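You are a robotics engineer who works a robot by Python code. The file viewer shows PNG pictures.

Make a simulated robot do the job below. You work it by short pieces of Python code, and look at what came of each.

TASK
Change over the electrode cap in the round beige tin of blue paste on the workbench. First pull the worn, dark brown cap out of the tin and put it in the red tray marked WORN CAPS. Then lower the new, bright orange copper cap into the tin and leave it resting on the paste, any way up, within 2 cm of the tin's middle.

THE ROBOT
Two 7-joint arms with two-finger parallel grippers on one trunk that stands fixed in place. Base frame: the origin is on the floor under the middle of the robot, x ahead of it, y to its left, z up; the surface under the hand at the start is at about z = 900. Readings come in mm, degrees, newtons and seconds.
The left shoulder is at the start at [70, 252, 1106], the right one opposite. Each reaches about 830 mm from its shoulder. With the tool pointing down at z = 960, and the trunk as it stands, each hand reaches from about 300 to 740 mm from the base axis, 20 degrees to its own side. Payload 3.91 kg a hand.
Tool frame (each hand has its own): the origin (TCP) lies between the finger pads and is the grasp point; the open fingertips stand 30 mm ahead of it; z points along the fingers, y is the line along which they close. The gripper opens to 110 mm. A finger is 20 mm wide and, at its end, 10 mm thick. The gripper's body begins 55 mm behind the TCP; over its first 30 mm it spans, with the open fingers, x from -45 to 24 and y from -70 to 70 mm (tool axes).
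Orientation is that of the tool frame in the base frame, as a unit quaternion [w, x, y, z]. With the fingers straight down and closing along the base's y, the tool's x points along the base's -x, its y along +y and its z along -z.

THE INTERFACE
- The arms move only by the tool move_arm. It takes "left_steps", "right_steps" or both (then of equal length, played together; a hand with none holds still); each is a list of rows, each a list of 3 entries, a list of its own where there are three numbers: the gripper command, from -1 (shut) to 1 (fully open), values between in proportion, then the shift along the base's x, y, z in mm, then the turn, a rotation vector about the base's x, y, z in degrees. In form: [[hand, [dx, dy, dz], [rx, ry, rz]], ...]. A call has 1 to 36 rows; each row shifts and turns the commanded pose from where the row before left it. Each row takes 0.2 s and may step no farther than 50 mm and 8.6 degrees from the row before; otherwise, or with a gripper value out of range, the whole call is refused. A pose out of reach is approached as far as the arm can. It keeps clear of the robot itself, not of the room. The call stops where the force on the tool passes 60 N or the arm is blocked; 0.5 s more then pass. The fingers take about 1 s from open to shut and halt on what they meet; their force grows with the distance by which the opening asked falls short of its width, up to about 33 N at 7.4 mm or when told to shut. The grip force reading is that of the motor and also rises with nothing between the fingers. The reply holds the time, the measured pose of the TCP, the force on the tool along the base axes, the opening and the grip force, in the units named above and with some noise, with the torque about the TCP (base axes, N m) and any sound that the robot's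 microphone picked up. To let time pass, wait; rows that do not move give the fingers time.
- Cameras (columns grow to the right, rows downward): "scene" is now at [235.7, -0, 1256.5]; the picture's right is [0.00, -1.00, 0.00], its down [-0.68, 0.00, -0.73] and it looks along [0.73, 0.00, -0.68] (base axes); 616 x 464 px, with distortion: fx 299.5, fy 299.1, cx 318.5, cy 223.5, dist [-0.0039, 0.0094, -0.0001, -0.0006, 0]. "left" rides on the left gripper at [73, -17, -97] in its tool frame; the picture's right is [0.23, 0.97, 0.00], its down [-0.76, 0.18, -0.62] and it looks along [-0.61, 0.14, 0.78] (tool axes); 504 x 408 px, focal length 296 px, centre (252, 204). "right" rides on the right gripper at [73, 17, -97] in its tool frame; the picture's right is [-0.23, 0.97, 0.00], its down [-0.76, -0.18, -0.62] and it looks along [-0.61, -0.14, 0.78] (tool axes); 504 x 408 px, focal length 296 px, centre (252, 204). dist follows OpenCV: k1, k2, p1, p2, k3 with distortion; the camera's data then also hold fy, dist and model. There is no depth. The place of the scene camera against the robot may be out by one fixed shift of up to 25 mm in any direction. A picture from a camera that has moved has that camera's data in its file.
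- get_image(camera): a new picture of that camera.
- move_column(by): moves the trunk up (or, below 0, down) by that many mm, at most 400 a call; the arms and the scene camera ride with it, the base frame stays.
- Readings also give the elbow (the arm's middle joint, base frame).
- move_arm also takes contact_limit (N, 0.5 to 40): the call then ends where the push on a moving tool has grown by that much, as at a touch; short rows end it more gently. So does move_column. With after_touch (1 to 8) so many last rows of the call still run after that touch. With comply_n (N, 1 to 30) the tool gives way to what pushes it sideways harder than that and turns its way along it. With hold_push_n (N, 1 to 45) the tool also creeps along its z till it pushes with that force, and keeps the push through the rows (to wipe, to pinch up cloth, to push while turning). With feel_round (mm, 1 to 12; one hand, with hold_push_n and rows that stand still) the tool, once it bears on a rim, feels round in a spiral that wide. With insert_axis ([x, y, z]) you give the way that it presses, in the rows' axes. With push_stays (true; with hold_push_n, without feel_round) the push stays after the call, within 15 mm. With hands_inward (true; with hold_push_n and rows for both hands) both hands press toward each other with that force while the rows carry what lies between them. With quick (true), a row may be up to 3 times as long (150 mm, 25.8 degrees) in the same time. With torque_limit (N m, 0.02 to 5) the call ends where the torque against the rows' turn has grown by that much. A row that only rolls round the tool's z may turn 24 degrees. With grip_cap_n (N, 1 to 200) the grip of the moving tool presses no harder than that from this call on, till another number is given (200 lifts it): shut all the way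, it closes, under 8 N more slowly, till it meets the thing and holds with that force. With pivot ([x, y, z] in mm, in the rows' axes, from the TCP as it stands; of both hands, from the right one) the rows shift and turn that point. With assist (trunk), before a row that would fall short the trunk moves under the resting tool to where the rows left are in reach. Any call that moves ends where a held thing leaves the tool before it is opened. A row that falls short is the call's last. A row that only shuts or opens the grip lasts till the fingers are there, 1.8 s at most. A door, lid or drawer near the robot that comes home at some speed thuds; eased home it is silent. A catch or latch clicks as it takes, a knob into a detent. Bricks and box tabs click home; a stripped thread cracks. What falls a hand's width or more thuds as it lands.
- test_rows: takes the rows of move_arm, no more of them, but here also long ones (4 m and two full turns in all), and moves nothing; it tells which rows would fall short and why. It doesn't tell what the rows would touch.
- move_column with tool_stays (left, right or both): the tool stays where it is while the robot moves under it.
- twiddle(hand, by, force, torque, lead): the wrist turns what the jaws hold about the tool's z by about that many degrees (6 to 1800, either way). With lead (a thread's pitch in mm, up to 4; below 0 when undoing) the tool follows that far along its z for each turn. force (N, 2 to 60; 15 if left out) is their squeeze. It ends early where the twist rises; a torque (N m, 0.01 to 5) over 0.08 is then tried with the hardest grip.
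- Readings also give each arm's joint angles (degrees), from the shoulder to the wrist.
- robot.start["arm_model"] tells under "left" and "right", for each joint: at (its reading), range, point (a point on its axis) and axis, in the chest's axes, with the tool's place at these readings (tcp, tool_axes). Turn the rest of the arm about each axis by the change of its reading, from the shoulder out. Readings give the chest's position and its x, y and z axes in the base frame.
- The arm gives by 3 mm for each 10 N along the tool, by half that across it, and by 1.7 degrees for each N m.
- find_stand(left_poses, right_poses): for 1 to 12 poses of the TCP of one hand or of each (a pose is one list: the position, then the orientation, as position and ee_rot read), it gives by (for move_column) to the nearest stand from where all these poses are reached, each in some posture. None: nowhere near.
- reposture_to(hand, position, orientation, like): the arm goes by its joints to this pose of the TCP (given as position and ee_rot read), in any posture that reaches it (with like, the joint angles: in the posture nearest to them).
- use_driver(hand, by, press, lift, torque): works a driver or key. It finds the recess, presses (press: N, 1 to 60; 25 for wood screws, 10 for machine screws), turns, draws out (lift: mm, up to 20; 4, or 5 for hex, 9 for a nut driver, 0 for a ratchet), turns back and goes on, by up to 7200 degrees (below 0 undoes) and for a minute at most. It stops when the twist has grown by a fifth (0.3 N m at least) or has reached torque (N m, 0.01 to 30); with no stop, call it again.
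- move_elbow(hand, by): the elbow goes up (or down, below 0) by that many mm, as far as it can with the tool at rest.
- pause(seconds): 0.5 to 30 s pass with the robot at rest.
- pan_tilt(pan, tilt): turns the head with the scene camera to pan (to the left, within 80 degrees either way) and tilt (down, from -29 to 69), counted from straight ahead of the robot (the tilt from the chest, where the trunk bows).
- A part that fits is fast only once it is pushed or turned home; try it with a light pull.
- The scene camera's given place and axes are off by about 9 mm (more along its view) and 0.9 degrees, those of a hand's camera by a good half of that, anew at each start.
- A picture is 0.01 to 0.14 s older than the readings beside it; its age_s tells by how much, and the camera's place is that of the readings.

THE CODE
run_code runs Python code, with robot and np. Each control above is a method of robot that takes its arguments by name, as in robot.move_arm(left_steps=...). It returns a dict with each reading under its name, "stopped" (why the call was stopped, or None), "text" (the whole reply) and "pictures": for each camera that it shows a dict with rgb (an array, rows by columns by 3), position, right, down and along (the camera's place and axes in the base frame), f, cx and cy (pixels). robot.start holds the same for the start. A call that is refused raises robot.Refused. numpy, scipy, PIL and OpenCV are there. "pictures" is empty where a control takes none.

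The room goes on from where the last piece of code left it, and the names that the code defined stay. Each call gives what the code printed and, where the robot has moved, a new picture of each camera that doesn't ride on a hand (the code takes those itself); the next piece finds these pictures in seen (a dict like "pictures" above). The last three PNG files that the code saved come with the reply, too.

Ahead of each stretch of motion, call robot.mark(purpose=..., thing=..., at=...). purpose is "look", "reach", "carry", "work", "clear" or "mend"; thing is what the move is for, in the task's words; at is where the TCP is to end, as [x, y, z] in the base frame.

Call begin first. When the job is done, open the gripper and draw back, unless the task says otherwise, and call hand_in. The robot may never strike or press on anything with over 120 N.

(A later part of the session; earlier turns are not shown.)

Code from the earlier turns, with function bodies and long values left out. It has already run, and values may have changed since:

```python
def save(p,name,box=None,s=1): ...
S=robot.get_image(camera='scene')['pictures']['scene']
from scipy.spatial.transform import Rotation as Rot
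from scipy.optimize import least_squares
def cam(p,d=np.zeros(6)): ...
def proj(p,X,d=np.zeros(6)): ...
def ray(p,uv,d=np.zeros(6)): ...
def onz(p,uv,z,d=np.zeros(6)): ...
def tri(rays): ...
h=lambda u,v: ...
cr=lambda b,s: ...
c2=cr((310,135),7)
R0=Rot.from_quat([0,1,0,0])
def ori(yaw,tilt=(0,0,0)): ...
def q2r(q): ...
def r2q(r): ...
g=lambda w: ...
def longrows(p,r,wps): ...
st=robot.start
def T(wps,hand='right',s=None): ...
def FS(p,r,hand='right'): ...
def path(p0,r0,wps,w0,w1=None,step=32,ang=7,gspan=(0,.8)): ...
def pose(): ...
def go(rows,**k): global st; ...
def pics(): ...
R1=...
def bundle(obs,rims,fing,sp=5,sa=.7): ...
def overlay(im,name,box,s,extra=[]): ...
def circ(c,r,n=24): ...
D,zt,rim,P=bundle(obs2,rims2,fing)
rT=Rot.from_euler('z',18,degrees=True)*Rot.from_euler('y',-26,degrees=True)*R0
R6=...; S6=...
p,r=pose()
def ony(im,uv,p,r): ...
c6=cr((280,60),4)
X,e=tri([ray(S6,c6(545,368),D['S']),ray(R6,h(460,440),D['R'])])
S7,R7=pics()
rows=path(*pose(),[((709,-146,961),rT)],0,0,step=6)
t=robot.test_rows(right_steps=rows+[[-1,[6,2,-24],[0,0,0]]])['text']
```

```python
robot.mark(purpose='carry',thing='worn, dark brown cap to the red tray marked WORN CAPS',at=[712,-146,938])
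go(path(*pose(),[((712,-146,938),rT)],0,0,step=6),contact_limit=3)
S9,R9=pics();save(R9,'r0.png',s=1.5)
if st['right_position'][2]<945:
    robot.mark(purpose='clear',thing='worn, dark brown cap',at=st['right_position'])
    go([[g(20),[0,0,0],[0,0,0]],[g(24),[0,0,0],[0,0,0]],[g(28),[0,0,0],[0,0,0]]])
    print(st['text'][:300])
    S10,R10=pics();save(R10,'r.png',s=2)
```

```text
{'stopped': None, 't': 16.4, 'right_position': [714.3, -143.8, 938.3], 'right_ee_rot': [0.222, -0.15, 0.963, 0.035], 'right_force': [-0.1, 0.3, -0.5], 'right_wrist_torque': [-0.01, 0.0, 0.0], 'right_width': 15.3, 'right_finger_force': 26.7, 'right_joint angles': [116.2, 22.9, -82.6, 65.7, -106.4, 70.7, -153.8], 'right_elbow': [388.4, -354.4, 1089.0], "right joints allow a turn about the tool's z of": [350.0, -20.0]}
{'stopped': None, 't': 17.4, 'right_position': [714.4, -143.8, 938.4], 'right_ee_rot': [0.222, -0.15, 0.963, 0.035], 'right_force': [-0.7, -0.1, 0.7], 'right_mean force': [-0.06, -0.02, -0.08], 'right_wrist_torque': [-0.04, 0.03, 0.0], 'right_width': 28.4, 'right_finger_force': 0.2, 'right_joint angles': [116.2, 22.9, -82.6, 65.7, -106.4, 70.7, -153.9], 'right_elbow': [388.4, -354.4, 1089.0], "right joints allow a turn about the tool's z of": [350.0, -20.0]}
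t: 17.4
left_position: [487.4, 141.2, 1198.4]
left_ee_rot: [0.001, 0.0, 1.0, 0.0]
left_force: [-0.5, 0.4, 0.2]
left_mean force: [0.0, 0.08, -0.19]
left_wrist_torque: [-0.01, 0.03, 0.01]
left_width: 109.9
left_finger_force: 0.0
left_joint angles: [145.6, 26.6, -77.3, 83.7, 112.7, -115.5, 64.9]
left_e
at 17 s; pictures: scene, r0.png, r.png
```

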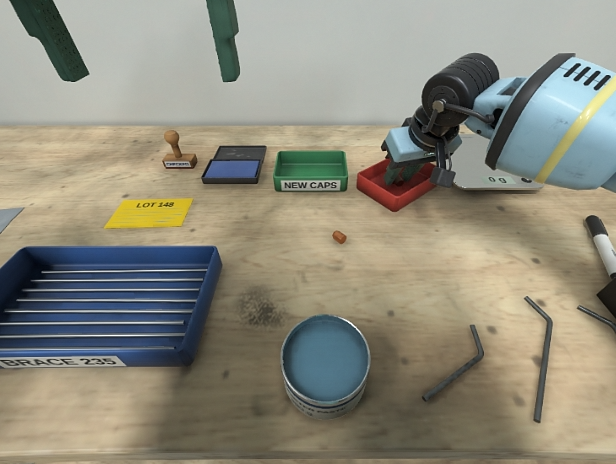

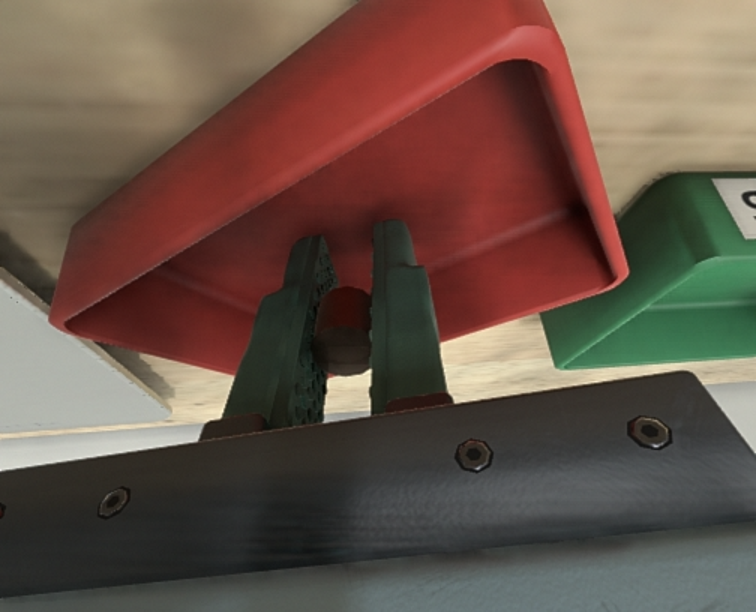

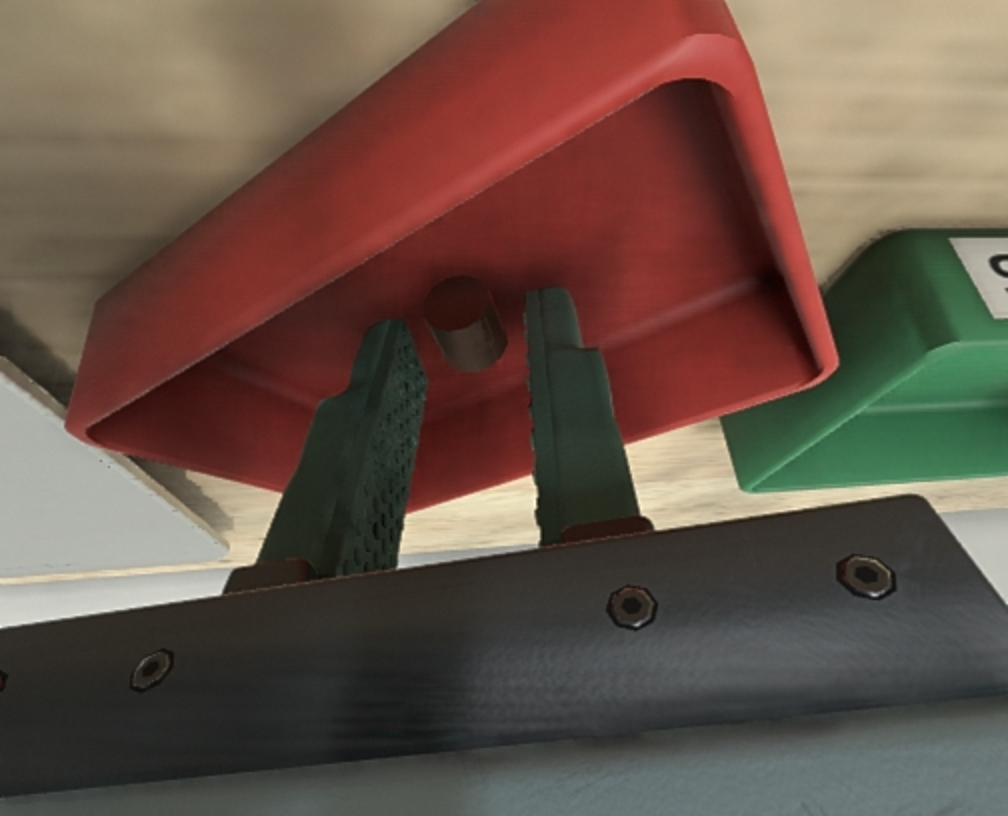

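```python
rows=path(*pose(),[((704,-143,990),rT),((630,-80,1005),ori(30,(0,-11,0))),((570,-24,972),ori(39))],28,38,step=26,ang=6,gspan=(.3,.8))
t=robot.test_rows(right_steps=rows+[[g(38),[0,0,-42],[0,0,0]]])['text'];print(len(rows),t)
if t.startswith('every'):
    robot.mark(purpose='reach',thing='new, bright orange copper cap',at=[570,-24,934])
    go(rows)
    S11,R11=pics();save(R11,'r.png',s=2)
    overlay(R11,'r0.png',(170,80,320,220),6,[P['new']])
```

```text
13 every row is in reach
{'stopped': None, 't': 20.4, 'right_position': [568.0, -24.1, 971.7], 'right_ee_rot': [0.001, -0.336, 0.942, -0.001], 'right_force': [0.0, 0.2, 0.1], 'right_wrist_torque': [0.02, -0.01, 0.02], 'right_width': 38.4, 'right_finger_force': 0.1, 'right_joint angles': [122.1, 10.2, -84.1, 72.9, -89.4, 97.0, -156.4], 'right_elbow': [404.4, -283.1, 1125.4], "right joints allow a turn about the tool's z of": [330.0, -10.0]}
at 20 s; pictures: scene, r.png, r0.png
```

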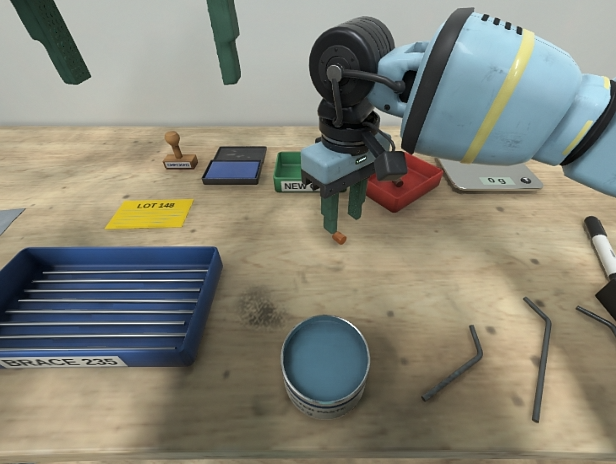

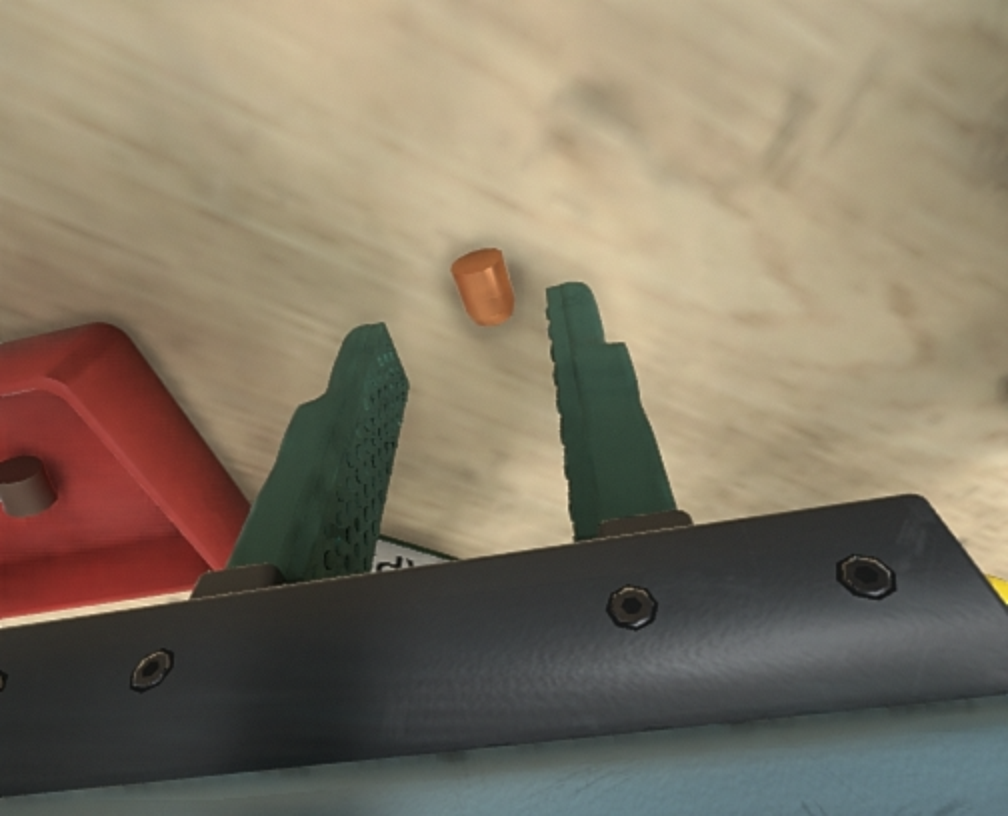

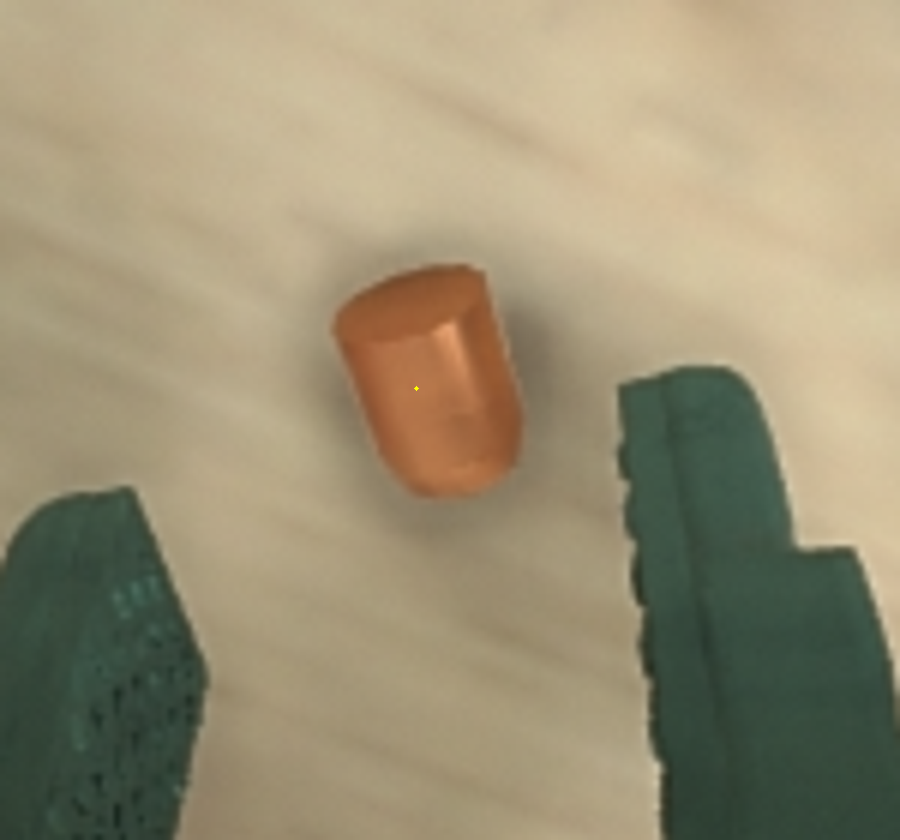

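```python
c11=cr((170,80),6)
for z in (905,908,911):
    Q=[onz(R11,c11(*q),z,D['R']) for q in [(335,330),(487,277),(388,460),(522,410),(411,303),(460,490)]]
    ax=(Q[2]+Q[3]-Q[0]-Q[1])
    print(z,'dia',np.linalg.norm(Q[0]-Q[1]),'yaw',np.degrees(np.arctan2(ax[1],ax[0])),Q[4],Q[5])
print(tri([ray(R11,c11(411,303),D['R']),ray(S,c2(233,741),D['S']),ray(R1,h(38,345),D['R'])]))
print(tri([ray(R11,c11(432,383),D['R']),ray(S,c2(206,722),D['S']),ray(R1,h(36,358),D['R'])]))
```

```text
905 dia 16.013837576056332 yaw 41.898142010826824 [564.24 -27.65 905.  ] [581.13 -14.35 905.  ]
908 dia 15.71739577359492 yaw 41.89814201082691 [562.92 -28.12 908.  ] [579.49 -15.07 908.  ]
911 dia 15.420953971133509 yaw 41.898142010827016 [561.6  -28.58 911.  ] [577.86 -15.78 911.  ]
(array([561.16, -29.45, 912.2 ]), [np.float64(0.7), np.float64(0.1), np.float64(0.6)])
(array([568.5 , -23.97, 910.7 ]), [np.float64(0.7), np.float64(0.1), np.float64(0.6)])
at 20 s; pictures: none, as the robot has not moved
```

```python
robot.mark(purpose='reach',thing='new, bright orange copper cap',at=[569.2,-22.8,934])
go(path(*pose(),[((569.2,-22.8,934),ori(41))],38,32,step=8),contact_limit=4)
S12,R12=pics();save(R12,'r0.png',box=(150,100,330,250),s=5)
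if np.linalg.norm(np.array(st['right_position'])-[569.2,-22.8,934])<4:
    go([[-1,[0,0,0],[0,0,0]]],grip_cap_n=15)
    S13,R13=pics();save(R13,'r.png',box=(150,100,330,250),s=5)
```

```text
{'stopped': None, 't': 22.8, 'right_position': [569.9, -22.4, 933.3], 'right_ee_rot': [0.0, -0.347, 0.938, -0.001], 'right_force': [-0.3, -0.7, -0.8], 'right_wrist_torque': [0.0, 0.0, 0.02], 'right_width': 31.4, 'right_finger_force': 0.1, 'right_joint angles': [118.8, 10.1, -85.9, 72.9, -91.8, 93.8, -157.9], 'right_elbow': [401.7, -279.7, 1104.8], "right joints allow a turn about the tool's z of": [330.0, -10.0]}
{'stopped': None, 't': 24.3, 'right_position': [569.9, -22.6, 933.3], 'right_ee_rot': [0.001, -0.351, 0.937, -0.001], 'right_force': [-0.2, -0.1, 0.3], 'right_mean force': [-0.13, 0.1, -0.08], 'right_wrist_torque': [0.06, -0.02, -0.01], 'right_width': 14.7, 'right_finger_force': 12.1, 'right_joint angles': [118.8, 10.1, -85.9, 72.9, -91.8, 93.8, -158.4], 'right_elbow': [401.7, -279.7, 1104.8], "right joints allow a turn about the tool's z of": [330.0, -10.0]}
at 24 s; pictures: scene, r0.png, r.png
```

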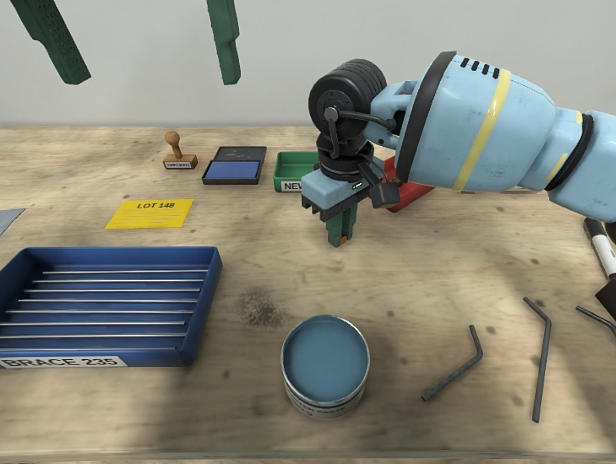

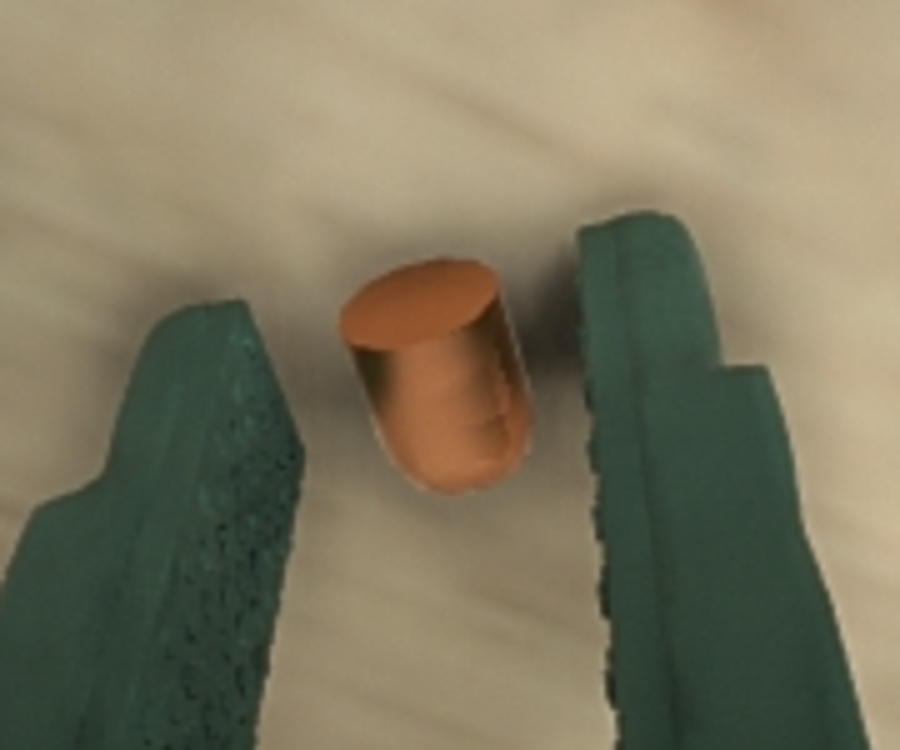

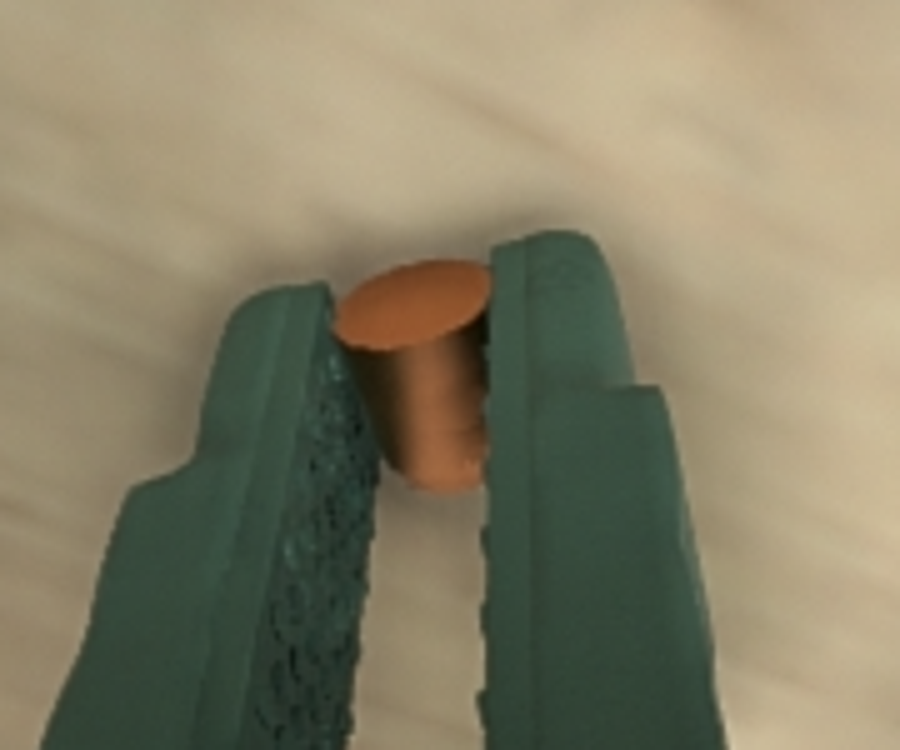

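```python
rows=path(*pose(),[((560,-21,975),ori(41)),((470,-10,1010),ori(41)),((367,2.6,1003),ori(41))],0,0,step=22)
t=robot.test_rows(right_steps=rows+[[-1,[0,0,-32],[0,0,0]]])['text'];print(len(rows),t)
if t.startswith('every'):
    robot.mark(purpose='carry',thing='new, bright orange copper cap into the tin',at=[367,2.6,974])
    go(rows)
    S14,R14=pics();overlay(R14,'r.png',(130,50,350,250),5,[circ(rim,rim[3],48),np.array([rim[0],rim[1],942.5])])
```

```text
15 every row is in reach
{'stopped': None, 't': 27.7, 'right_position': [367.6, 2.9, 1003.2], 'right_ee_rot': [-0.004, -0.347, 0.938, 0.0], 'right_force': [-0.3, 0.1, -0.3], 'right_wrist_torque': [-0.01, 0.01, 0.03], 'right_width': 14.8, 'right_finger_force': 15.6, 'right_joint angles': [125.0, 13.5, -79.6, 113.4, -79.8, 98.5, -119.5], 'right_elbow': [396.2, -301.9, 1142.5], "right joints allow a turn about the tool's z of": [310.0, -50.0]}
at 28 s; pictures: scene, r.png
```

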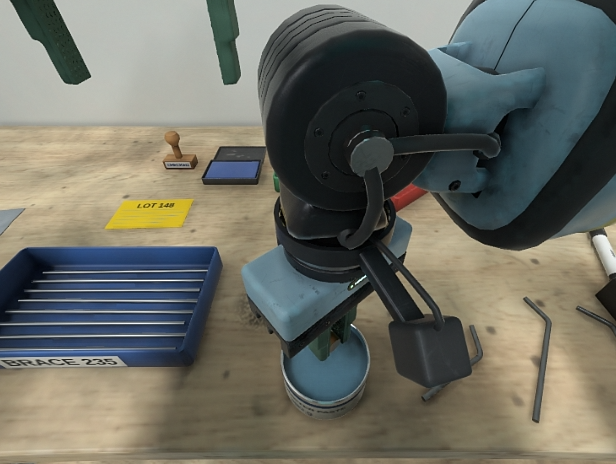

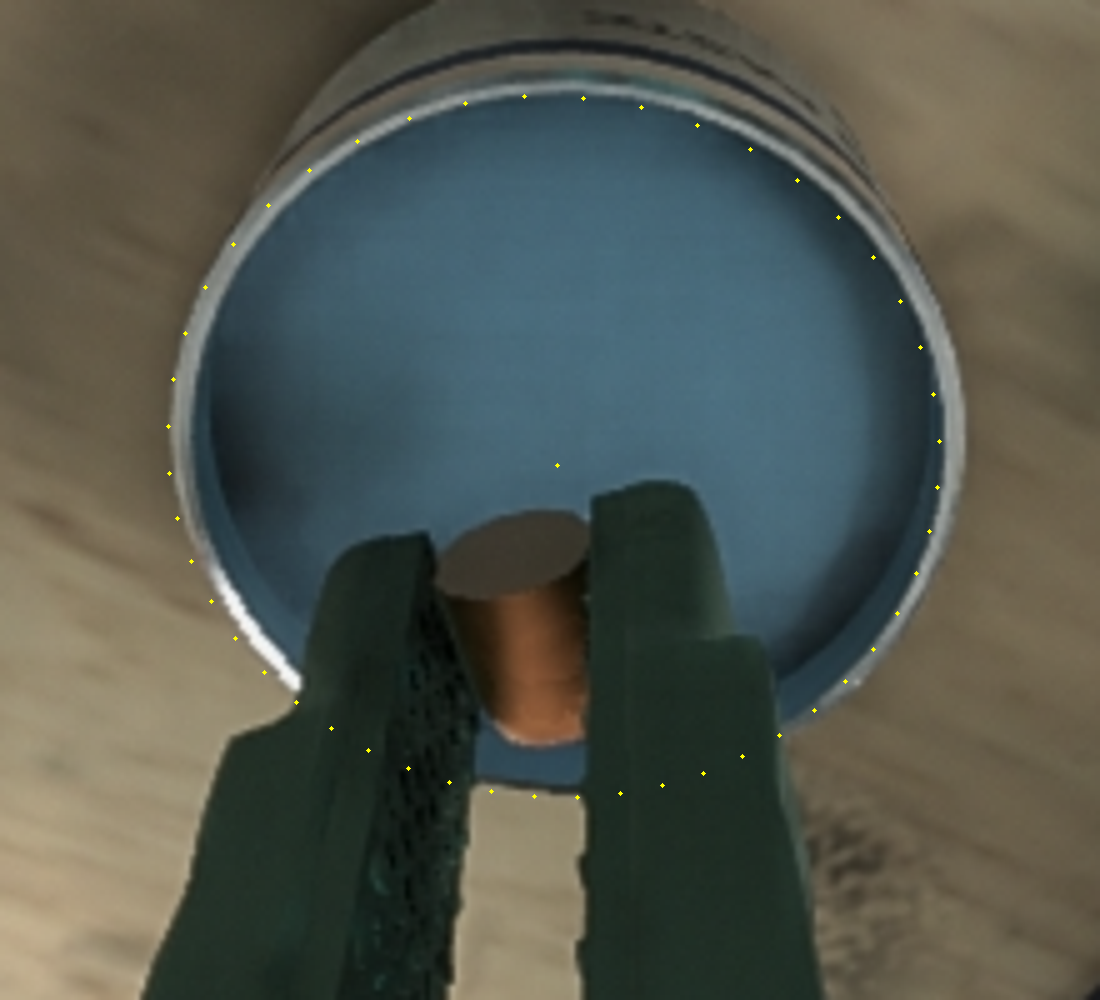

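```python
c14=cr((130,50),5)
Q=np.array([onz(R14,c14(*q),rim[2],D['R'])[:2] for q in [(182,430),(215,280),(330,160),(570,88),(760,145),(900,270),(955,430),(925,585),(860,675),(530,788),(240,615)]])
cc=least_squares(lambda x:np.linalg.norm(Q-x[:2],axis=1)-x[2],[367,3,42]).x;print(cc)
robot.mark(purpose='carry',thing='new, bright orange copper cap into the tin',at=[cc[0],cc[1],973])
p,r=pose()
dz=np.array([3,5,5,5,4,3,2,1.5,1,1]);dz=dz/dz.sum()
d=np.r_[cc[:2],973]-p
go([[-1,(d*k).tolist(),[0,0,0]] for k in dz],contact_limit=2)
S15,R15=pics();save(R15,'r.png',box=(110,70,370,300),s=4);save(S15,'s.png',box=(260,290,400,430),s=6)
```

```text
[365.36   3.66  42.47]
{'stopped': None, 't': 30.0, 'right_position': [364.2, 1.3, 974.3], 'right_ee_rot': [-0.005, -0.347, 0.938, -0.001], 'right_force': [-0.1, 0.2, -0.6], 'right_wrist_torque': [0.01, 0.02, -0.04], 'right_width': 14.8, 'right_finger_force': 16.4, 'right_joint angles': [122.2, 13.8, -82.2, 114.9, -83.4, 96.6, -118.9], 'right_elbow': [396.5, -304.0, 1125.5], "right joints allow a turn about the tool's z of": [310.0, -50.0]}
at 30 s; pictures: scene, r.png, s.png
```

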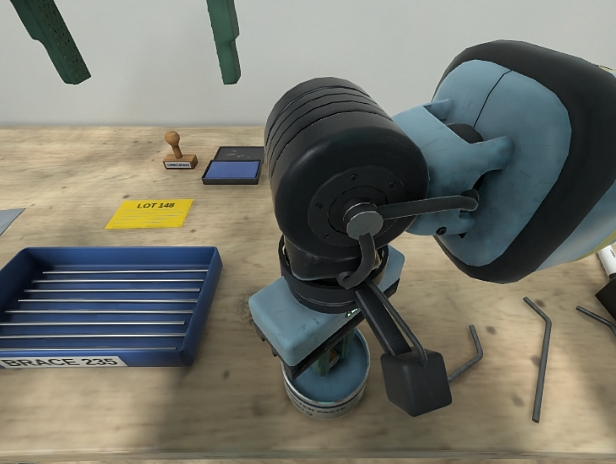

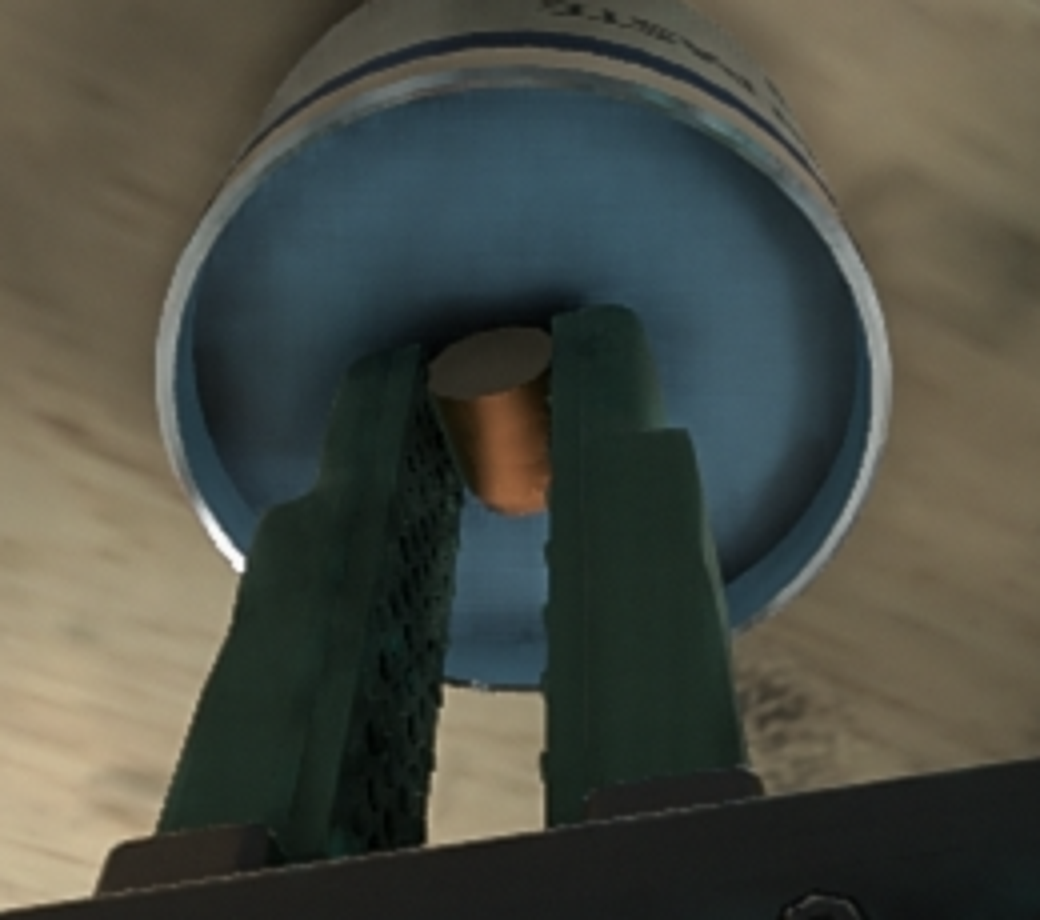

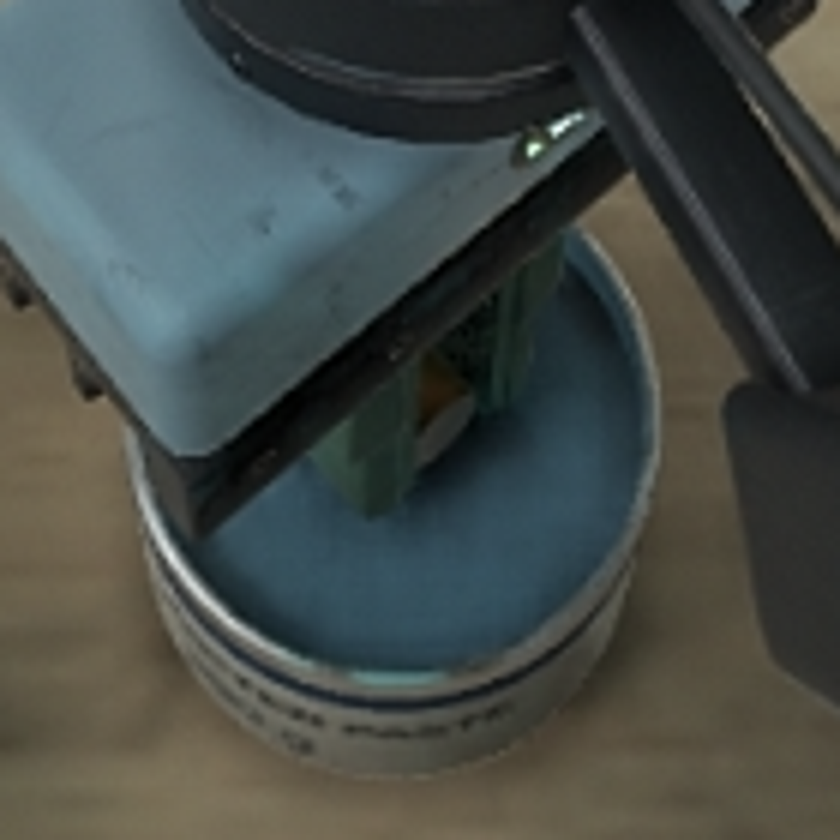

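```python
robot.mark(purpose='carry',thing='new, bright orange copper cap into the tin',at=[364.5,1.8,971])
go([[-1,[.1,.15,-.8],[0,0,0]]]*4,contact_limit=1.5)
S16,R16=pics();save(R16,'r.png',box=(110,70,370,300),s=4);save(S16,'s.png',box=(260,290,400,430),s=6)
```

```text
{'stopped': "stopped in row 2 (right hand): the force on the tool changed by as much as was asked; the commanded pose now lies on the row's line, as far along as the tool got", 't': 30.9, 'right_position': [364.2, 1.3, 973.9], 'right_ee_rot': [-0.004, -0.347, 0.938, 0.0], 'right_force': [-0.5, -0.1, 0.7], 'right_wrist_torque': [-0.01, 0.03, 0.03], 'right_width': 14.8, 'right_finger_force': 15.4, 'right_joint angles': [122.1, 13.8, -82.2, 115.0, -83.5, 96.5, -118.8], 'right_elbow': [398.3, -302.2, 1124.6], "right joints allow a turn about the tool's z of": [310.0, -50.0]}
at 31 s; pictures: scene, r.png, s.png
```

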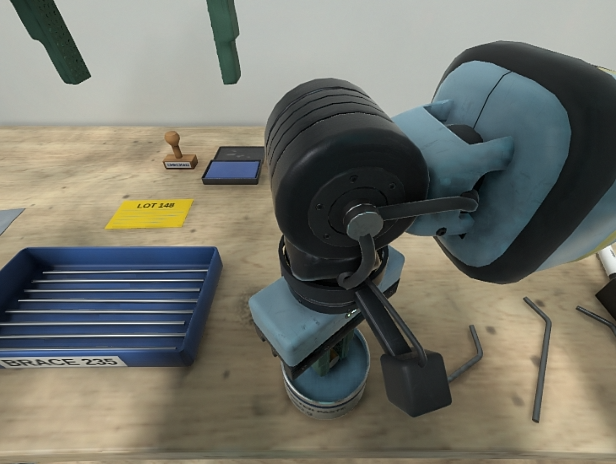

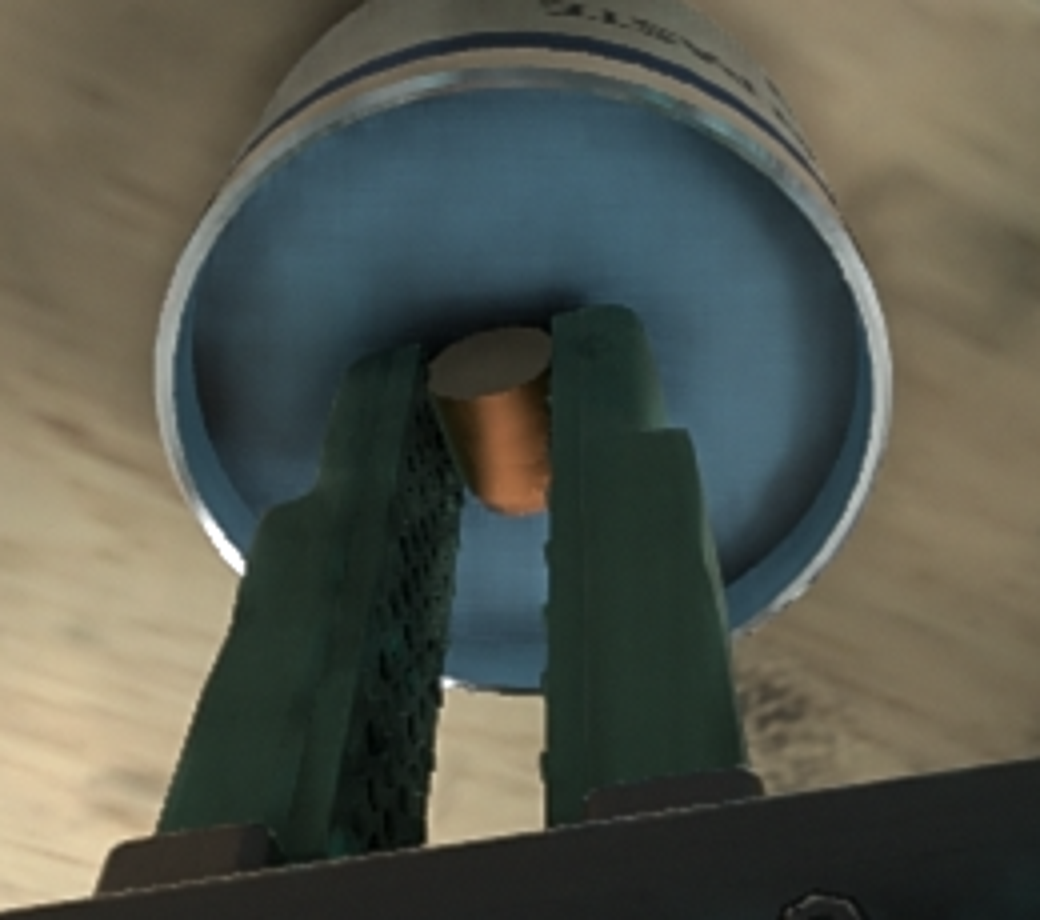

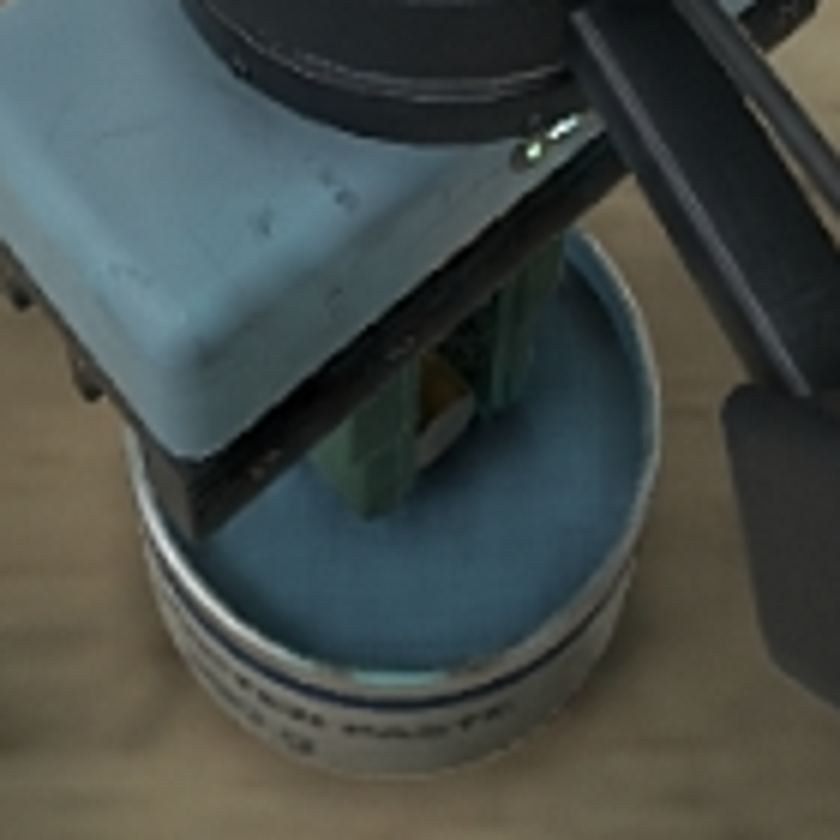

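```python
robot.mark(purpose='clear',thing='new, bright orange copper cap',at=st['right_position'])
go([[g(w),[0,0,0],[0,0,0]] for w in (19,23,27)])
S17,R17=pics();save(R17,'r.png',box=(110,70,370,300),s=4);save(S17,'s.png',box=(260,290,400,430),s=6)
```

```text
{'stopped': None, 't': 31.6, 'right_position': [364.2, 1.3, 973.9], 'right_ee_rot': [-0.004, -0.347, 0.938, 0.0], 'right_force': [-1.2, 0.0, 0.4], 'right_mean force': [0.15, 0.17, 0.19], 'right_wrist_torque': [-0.01, -0.01, -0.02], 'right_width': 27.5, 'right_finger_force': 0.0, 'right_joint angles': [122.1, 13.8, -82.2, 115.0, -83.5, 96.5, -118.8], 'right_elbow': [398.3, -302.2, 1124.6], "right joints allow a turn about the tool's z of": [310.0, -50.0]}
at 32 s; pictures: scene, r.png, s.png
```

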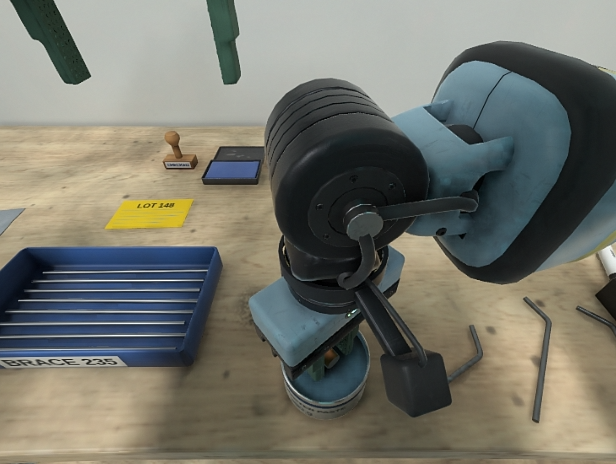

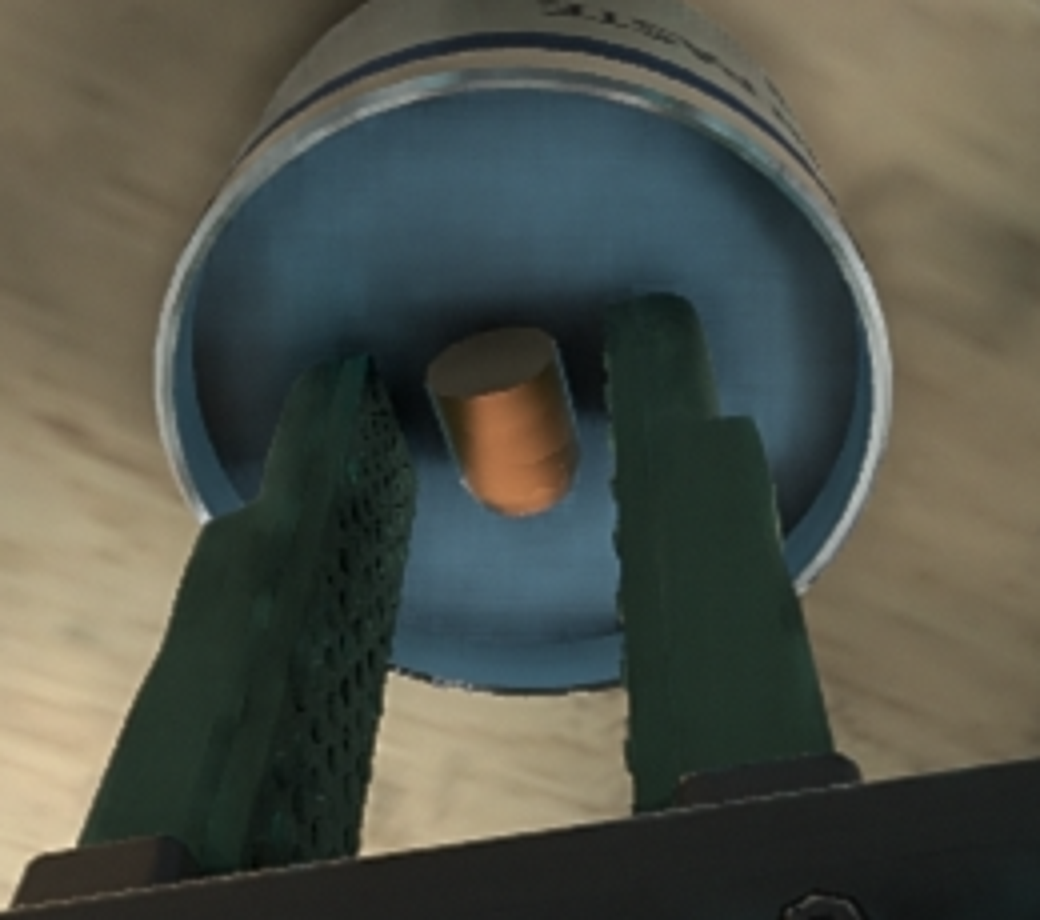

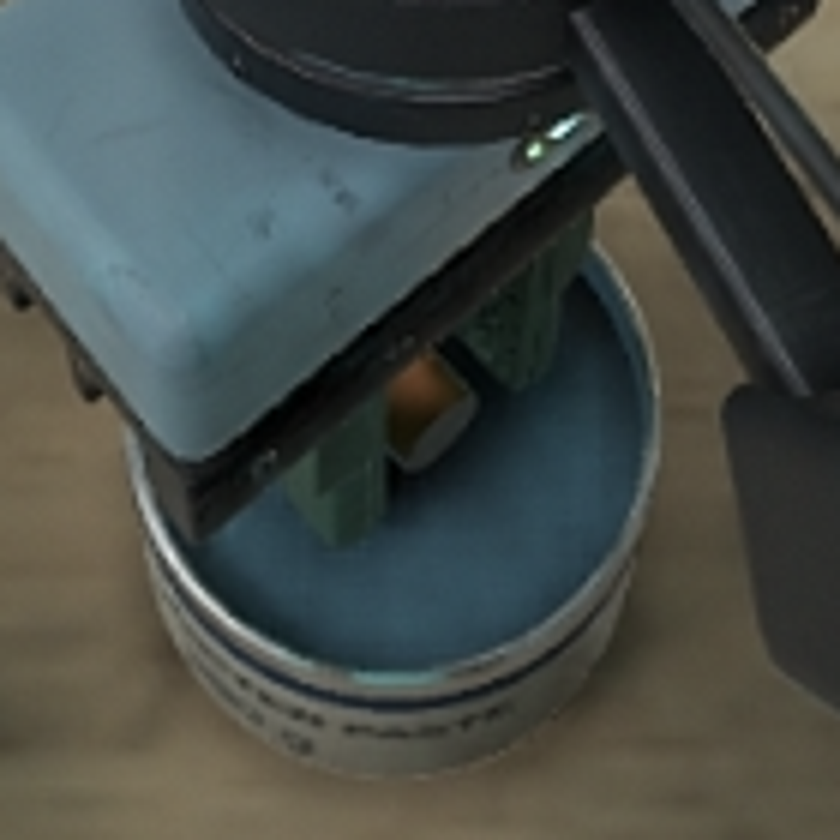

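```python
p,r=pose()
rows=path(p,r,[((p[0],p[1],1022),ori(41)),((375,-190,1090),ori(41))],27.5,110,step=26,gspan=(.3,.95))
t=robot.test_rows(right_steps=rows)['text'];print(len(rows),t)
if t.startswith('every'):
    robot.mark(purpose='clear',thing='tin of blue paste',at=[375,-190,1090])
    go(rows)
    S18,R18=pics();save(S18,'s.png',box=(270,305,390,425),s=8);save(S18,'s2.png',box=(310,135,460,255),s=6)
    a=S18['rgb'].astype(int);m=np.zeros(a.shape[:2],bool);m[335:385,300:350]=True;m&=a[...,0]>a[...,2]+8
    v,u=np.nonzero(m);X=onz(S18,(u.mean(),v.mean()),950,D['S']);print(X,np.linalg.norm(X[:2]-rim[:2]))
```

```text
13 every row is in reach
{'stopped': None, 't': 34.7, 'right_position': [376.0, -187.6, 1089.7], 'right_ee_rot': [0.001, -0.352, 0.936, 0.002], 'right_force': [-0.6, -0.5, 0.4], 'right_wrist_torque': [-0.01, -0.02, 0.02], 'right_width': 110.1, 'right_finger_force': 0.1, 'right_joint angles': [138.6, 47.3, -78.0, 123.3, -64.0, 103.6, -140.5], 'right_elbow': [298.1, -476.4, 1195.0], "right joints allow a turn about the tool's z of": [320.0, -30.0]}
[367.82   1.19 950.  ] 1.7534100915440731
at 35 s; pictures: scene, s.png, s2.png
```

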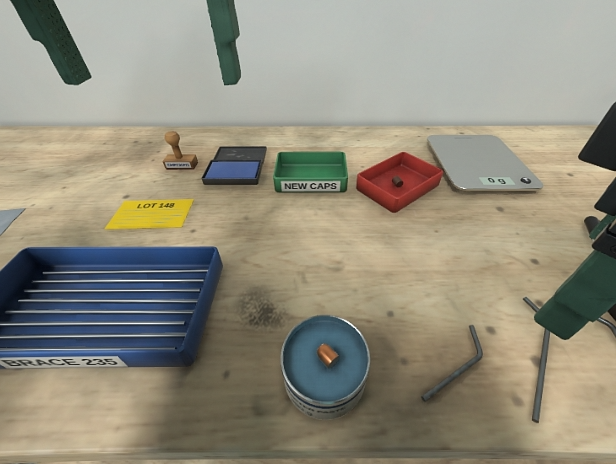

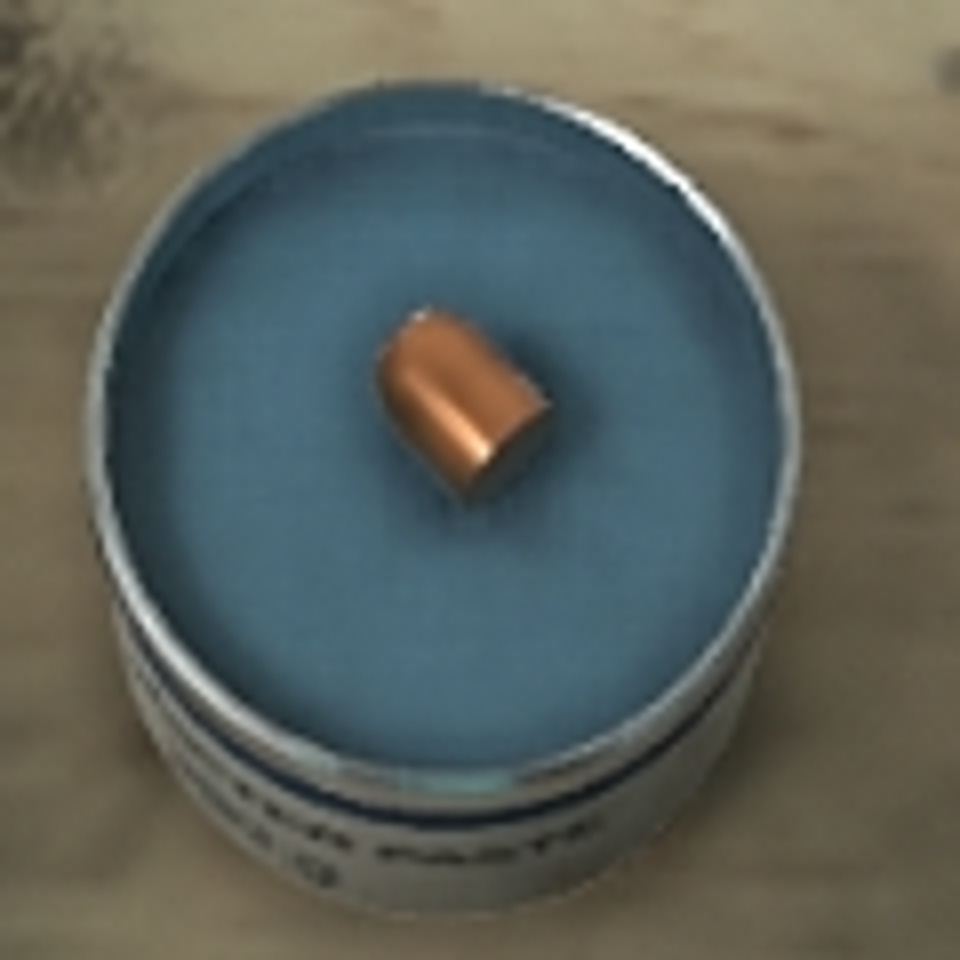

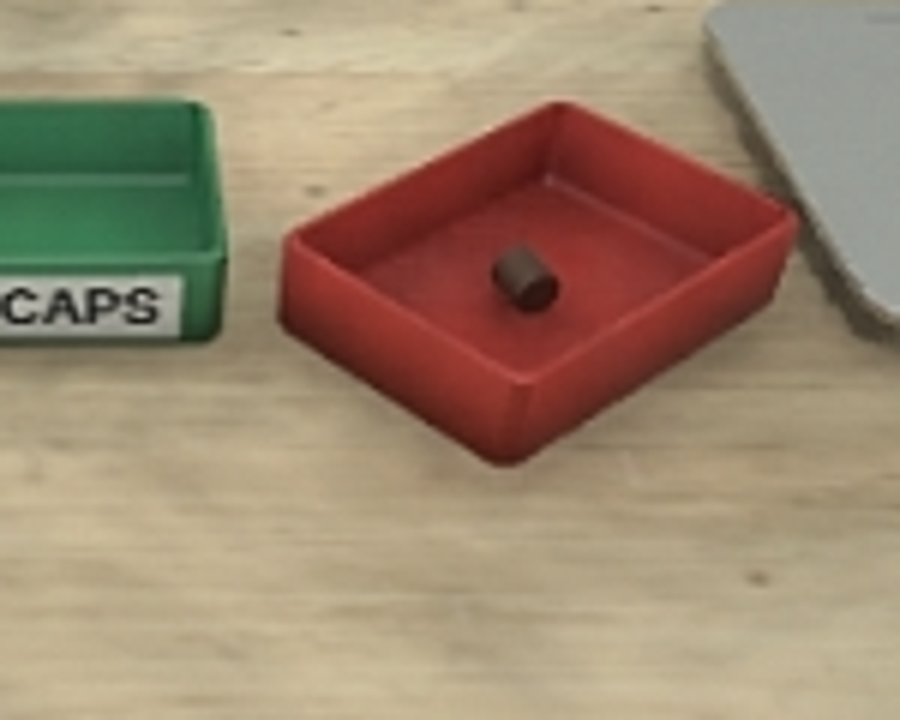

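Request:
hand_in()

```text
Handed in.
```

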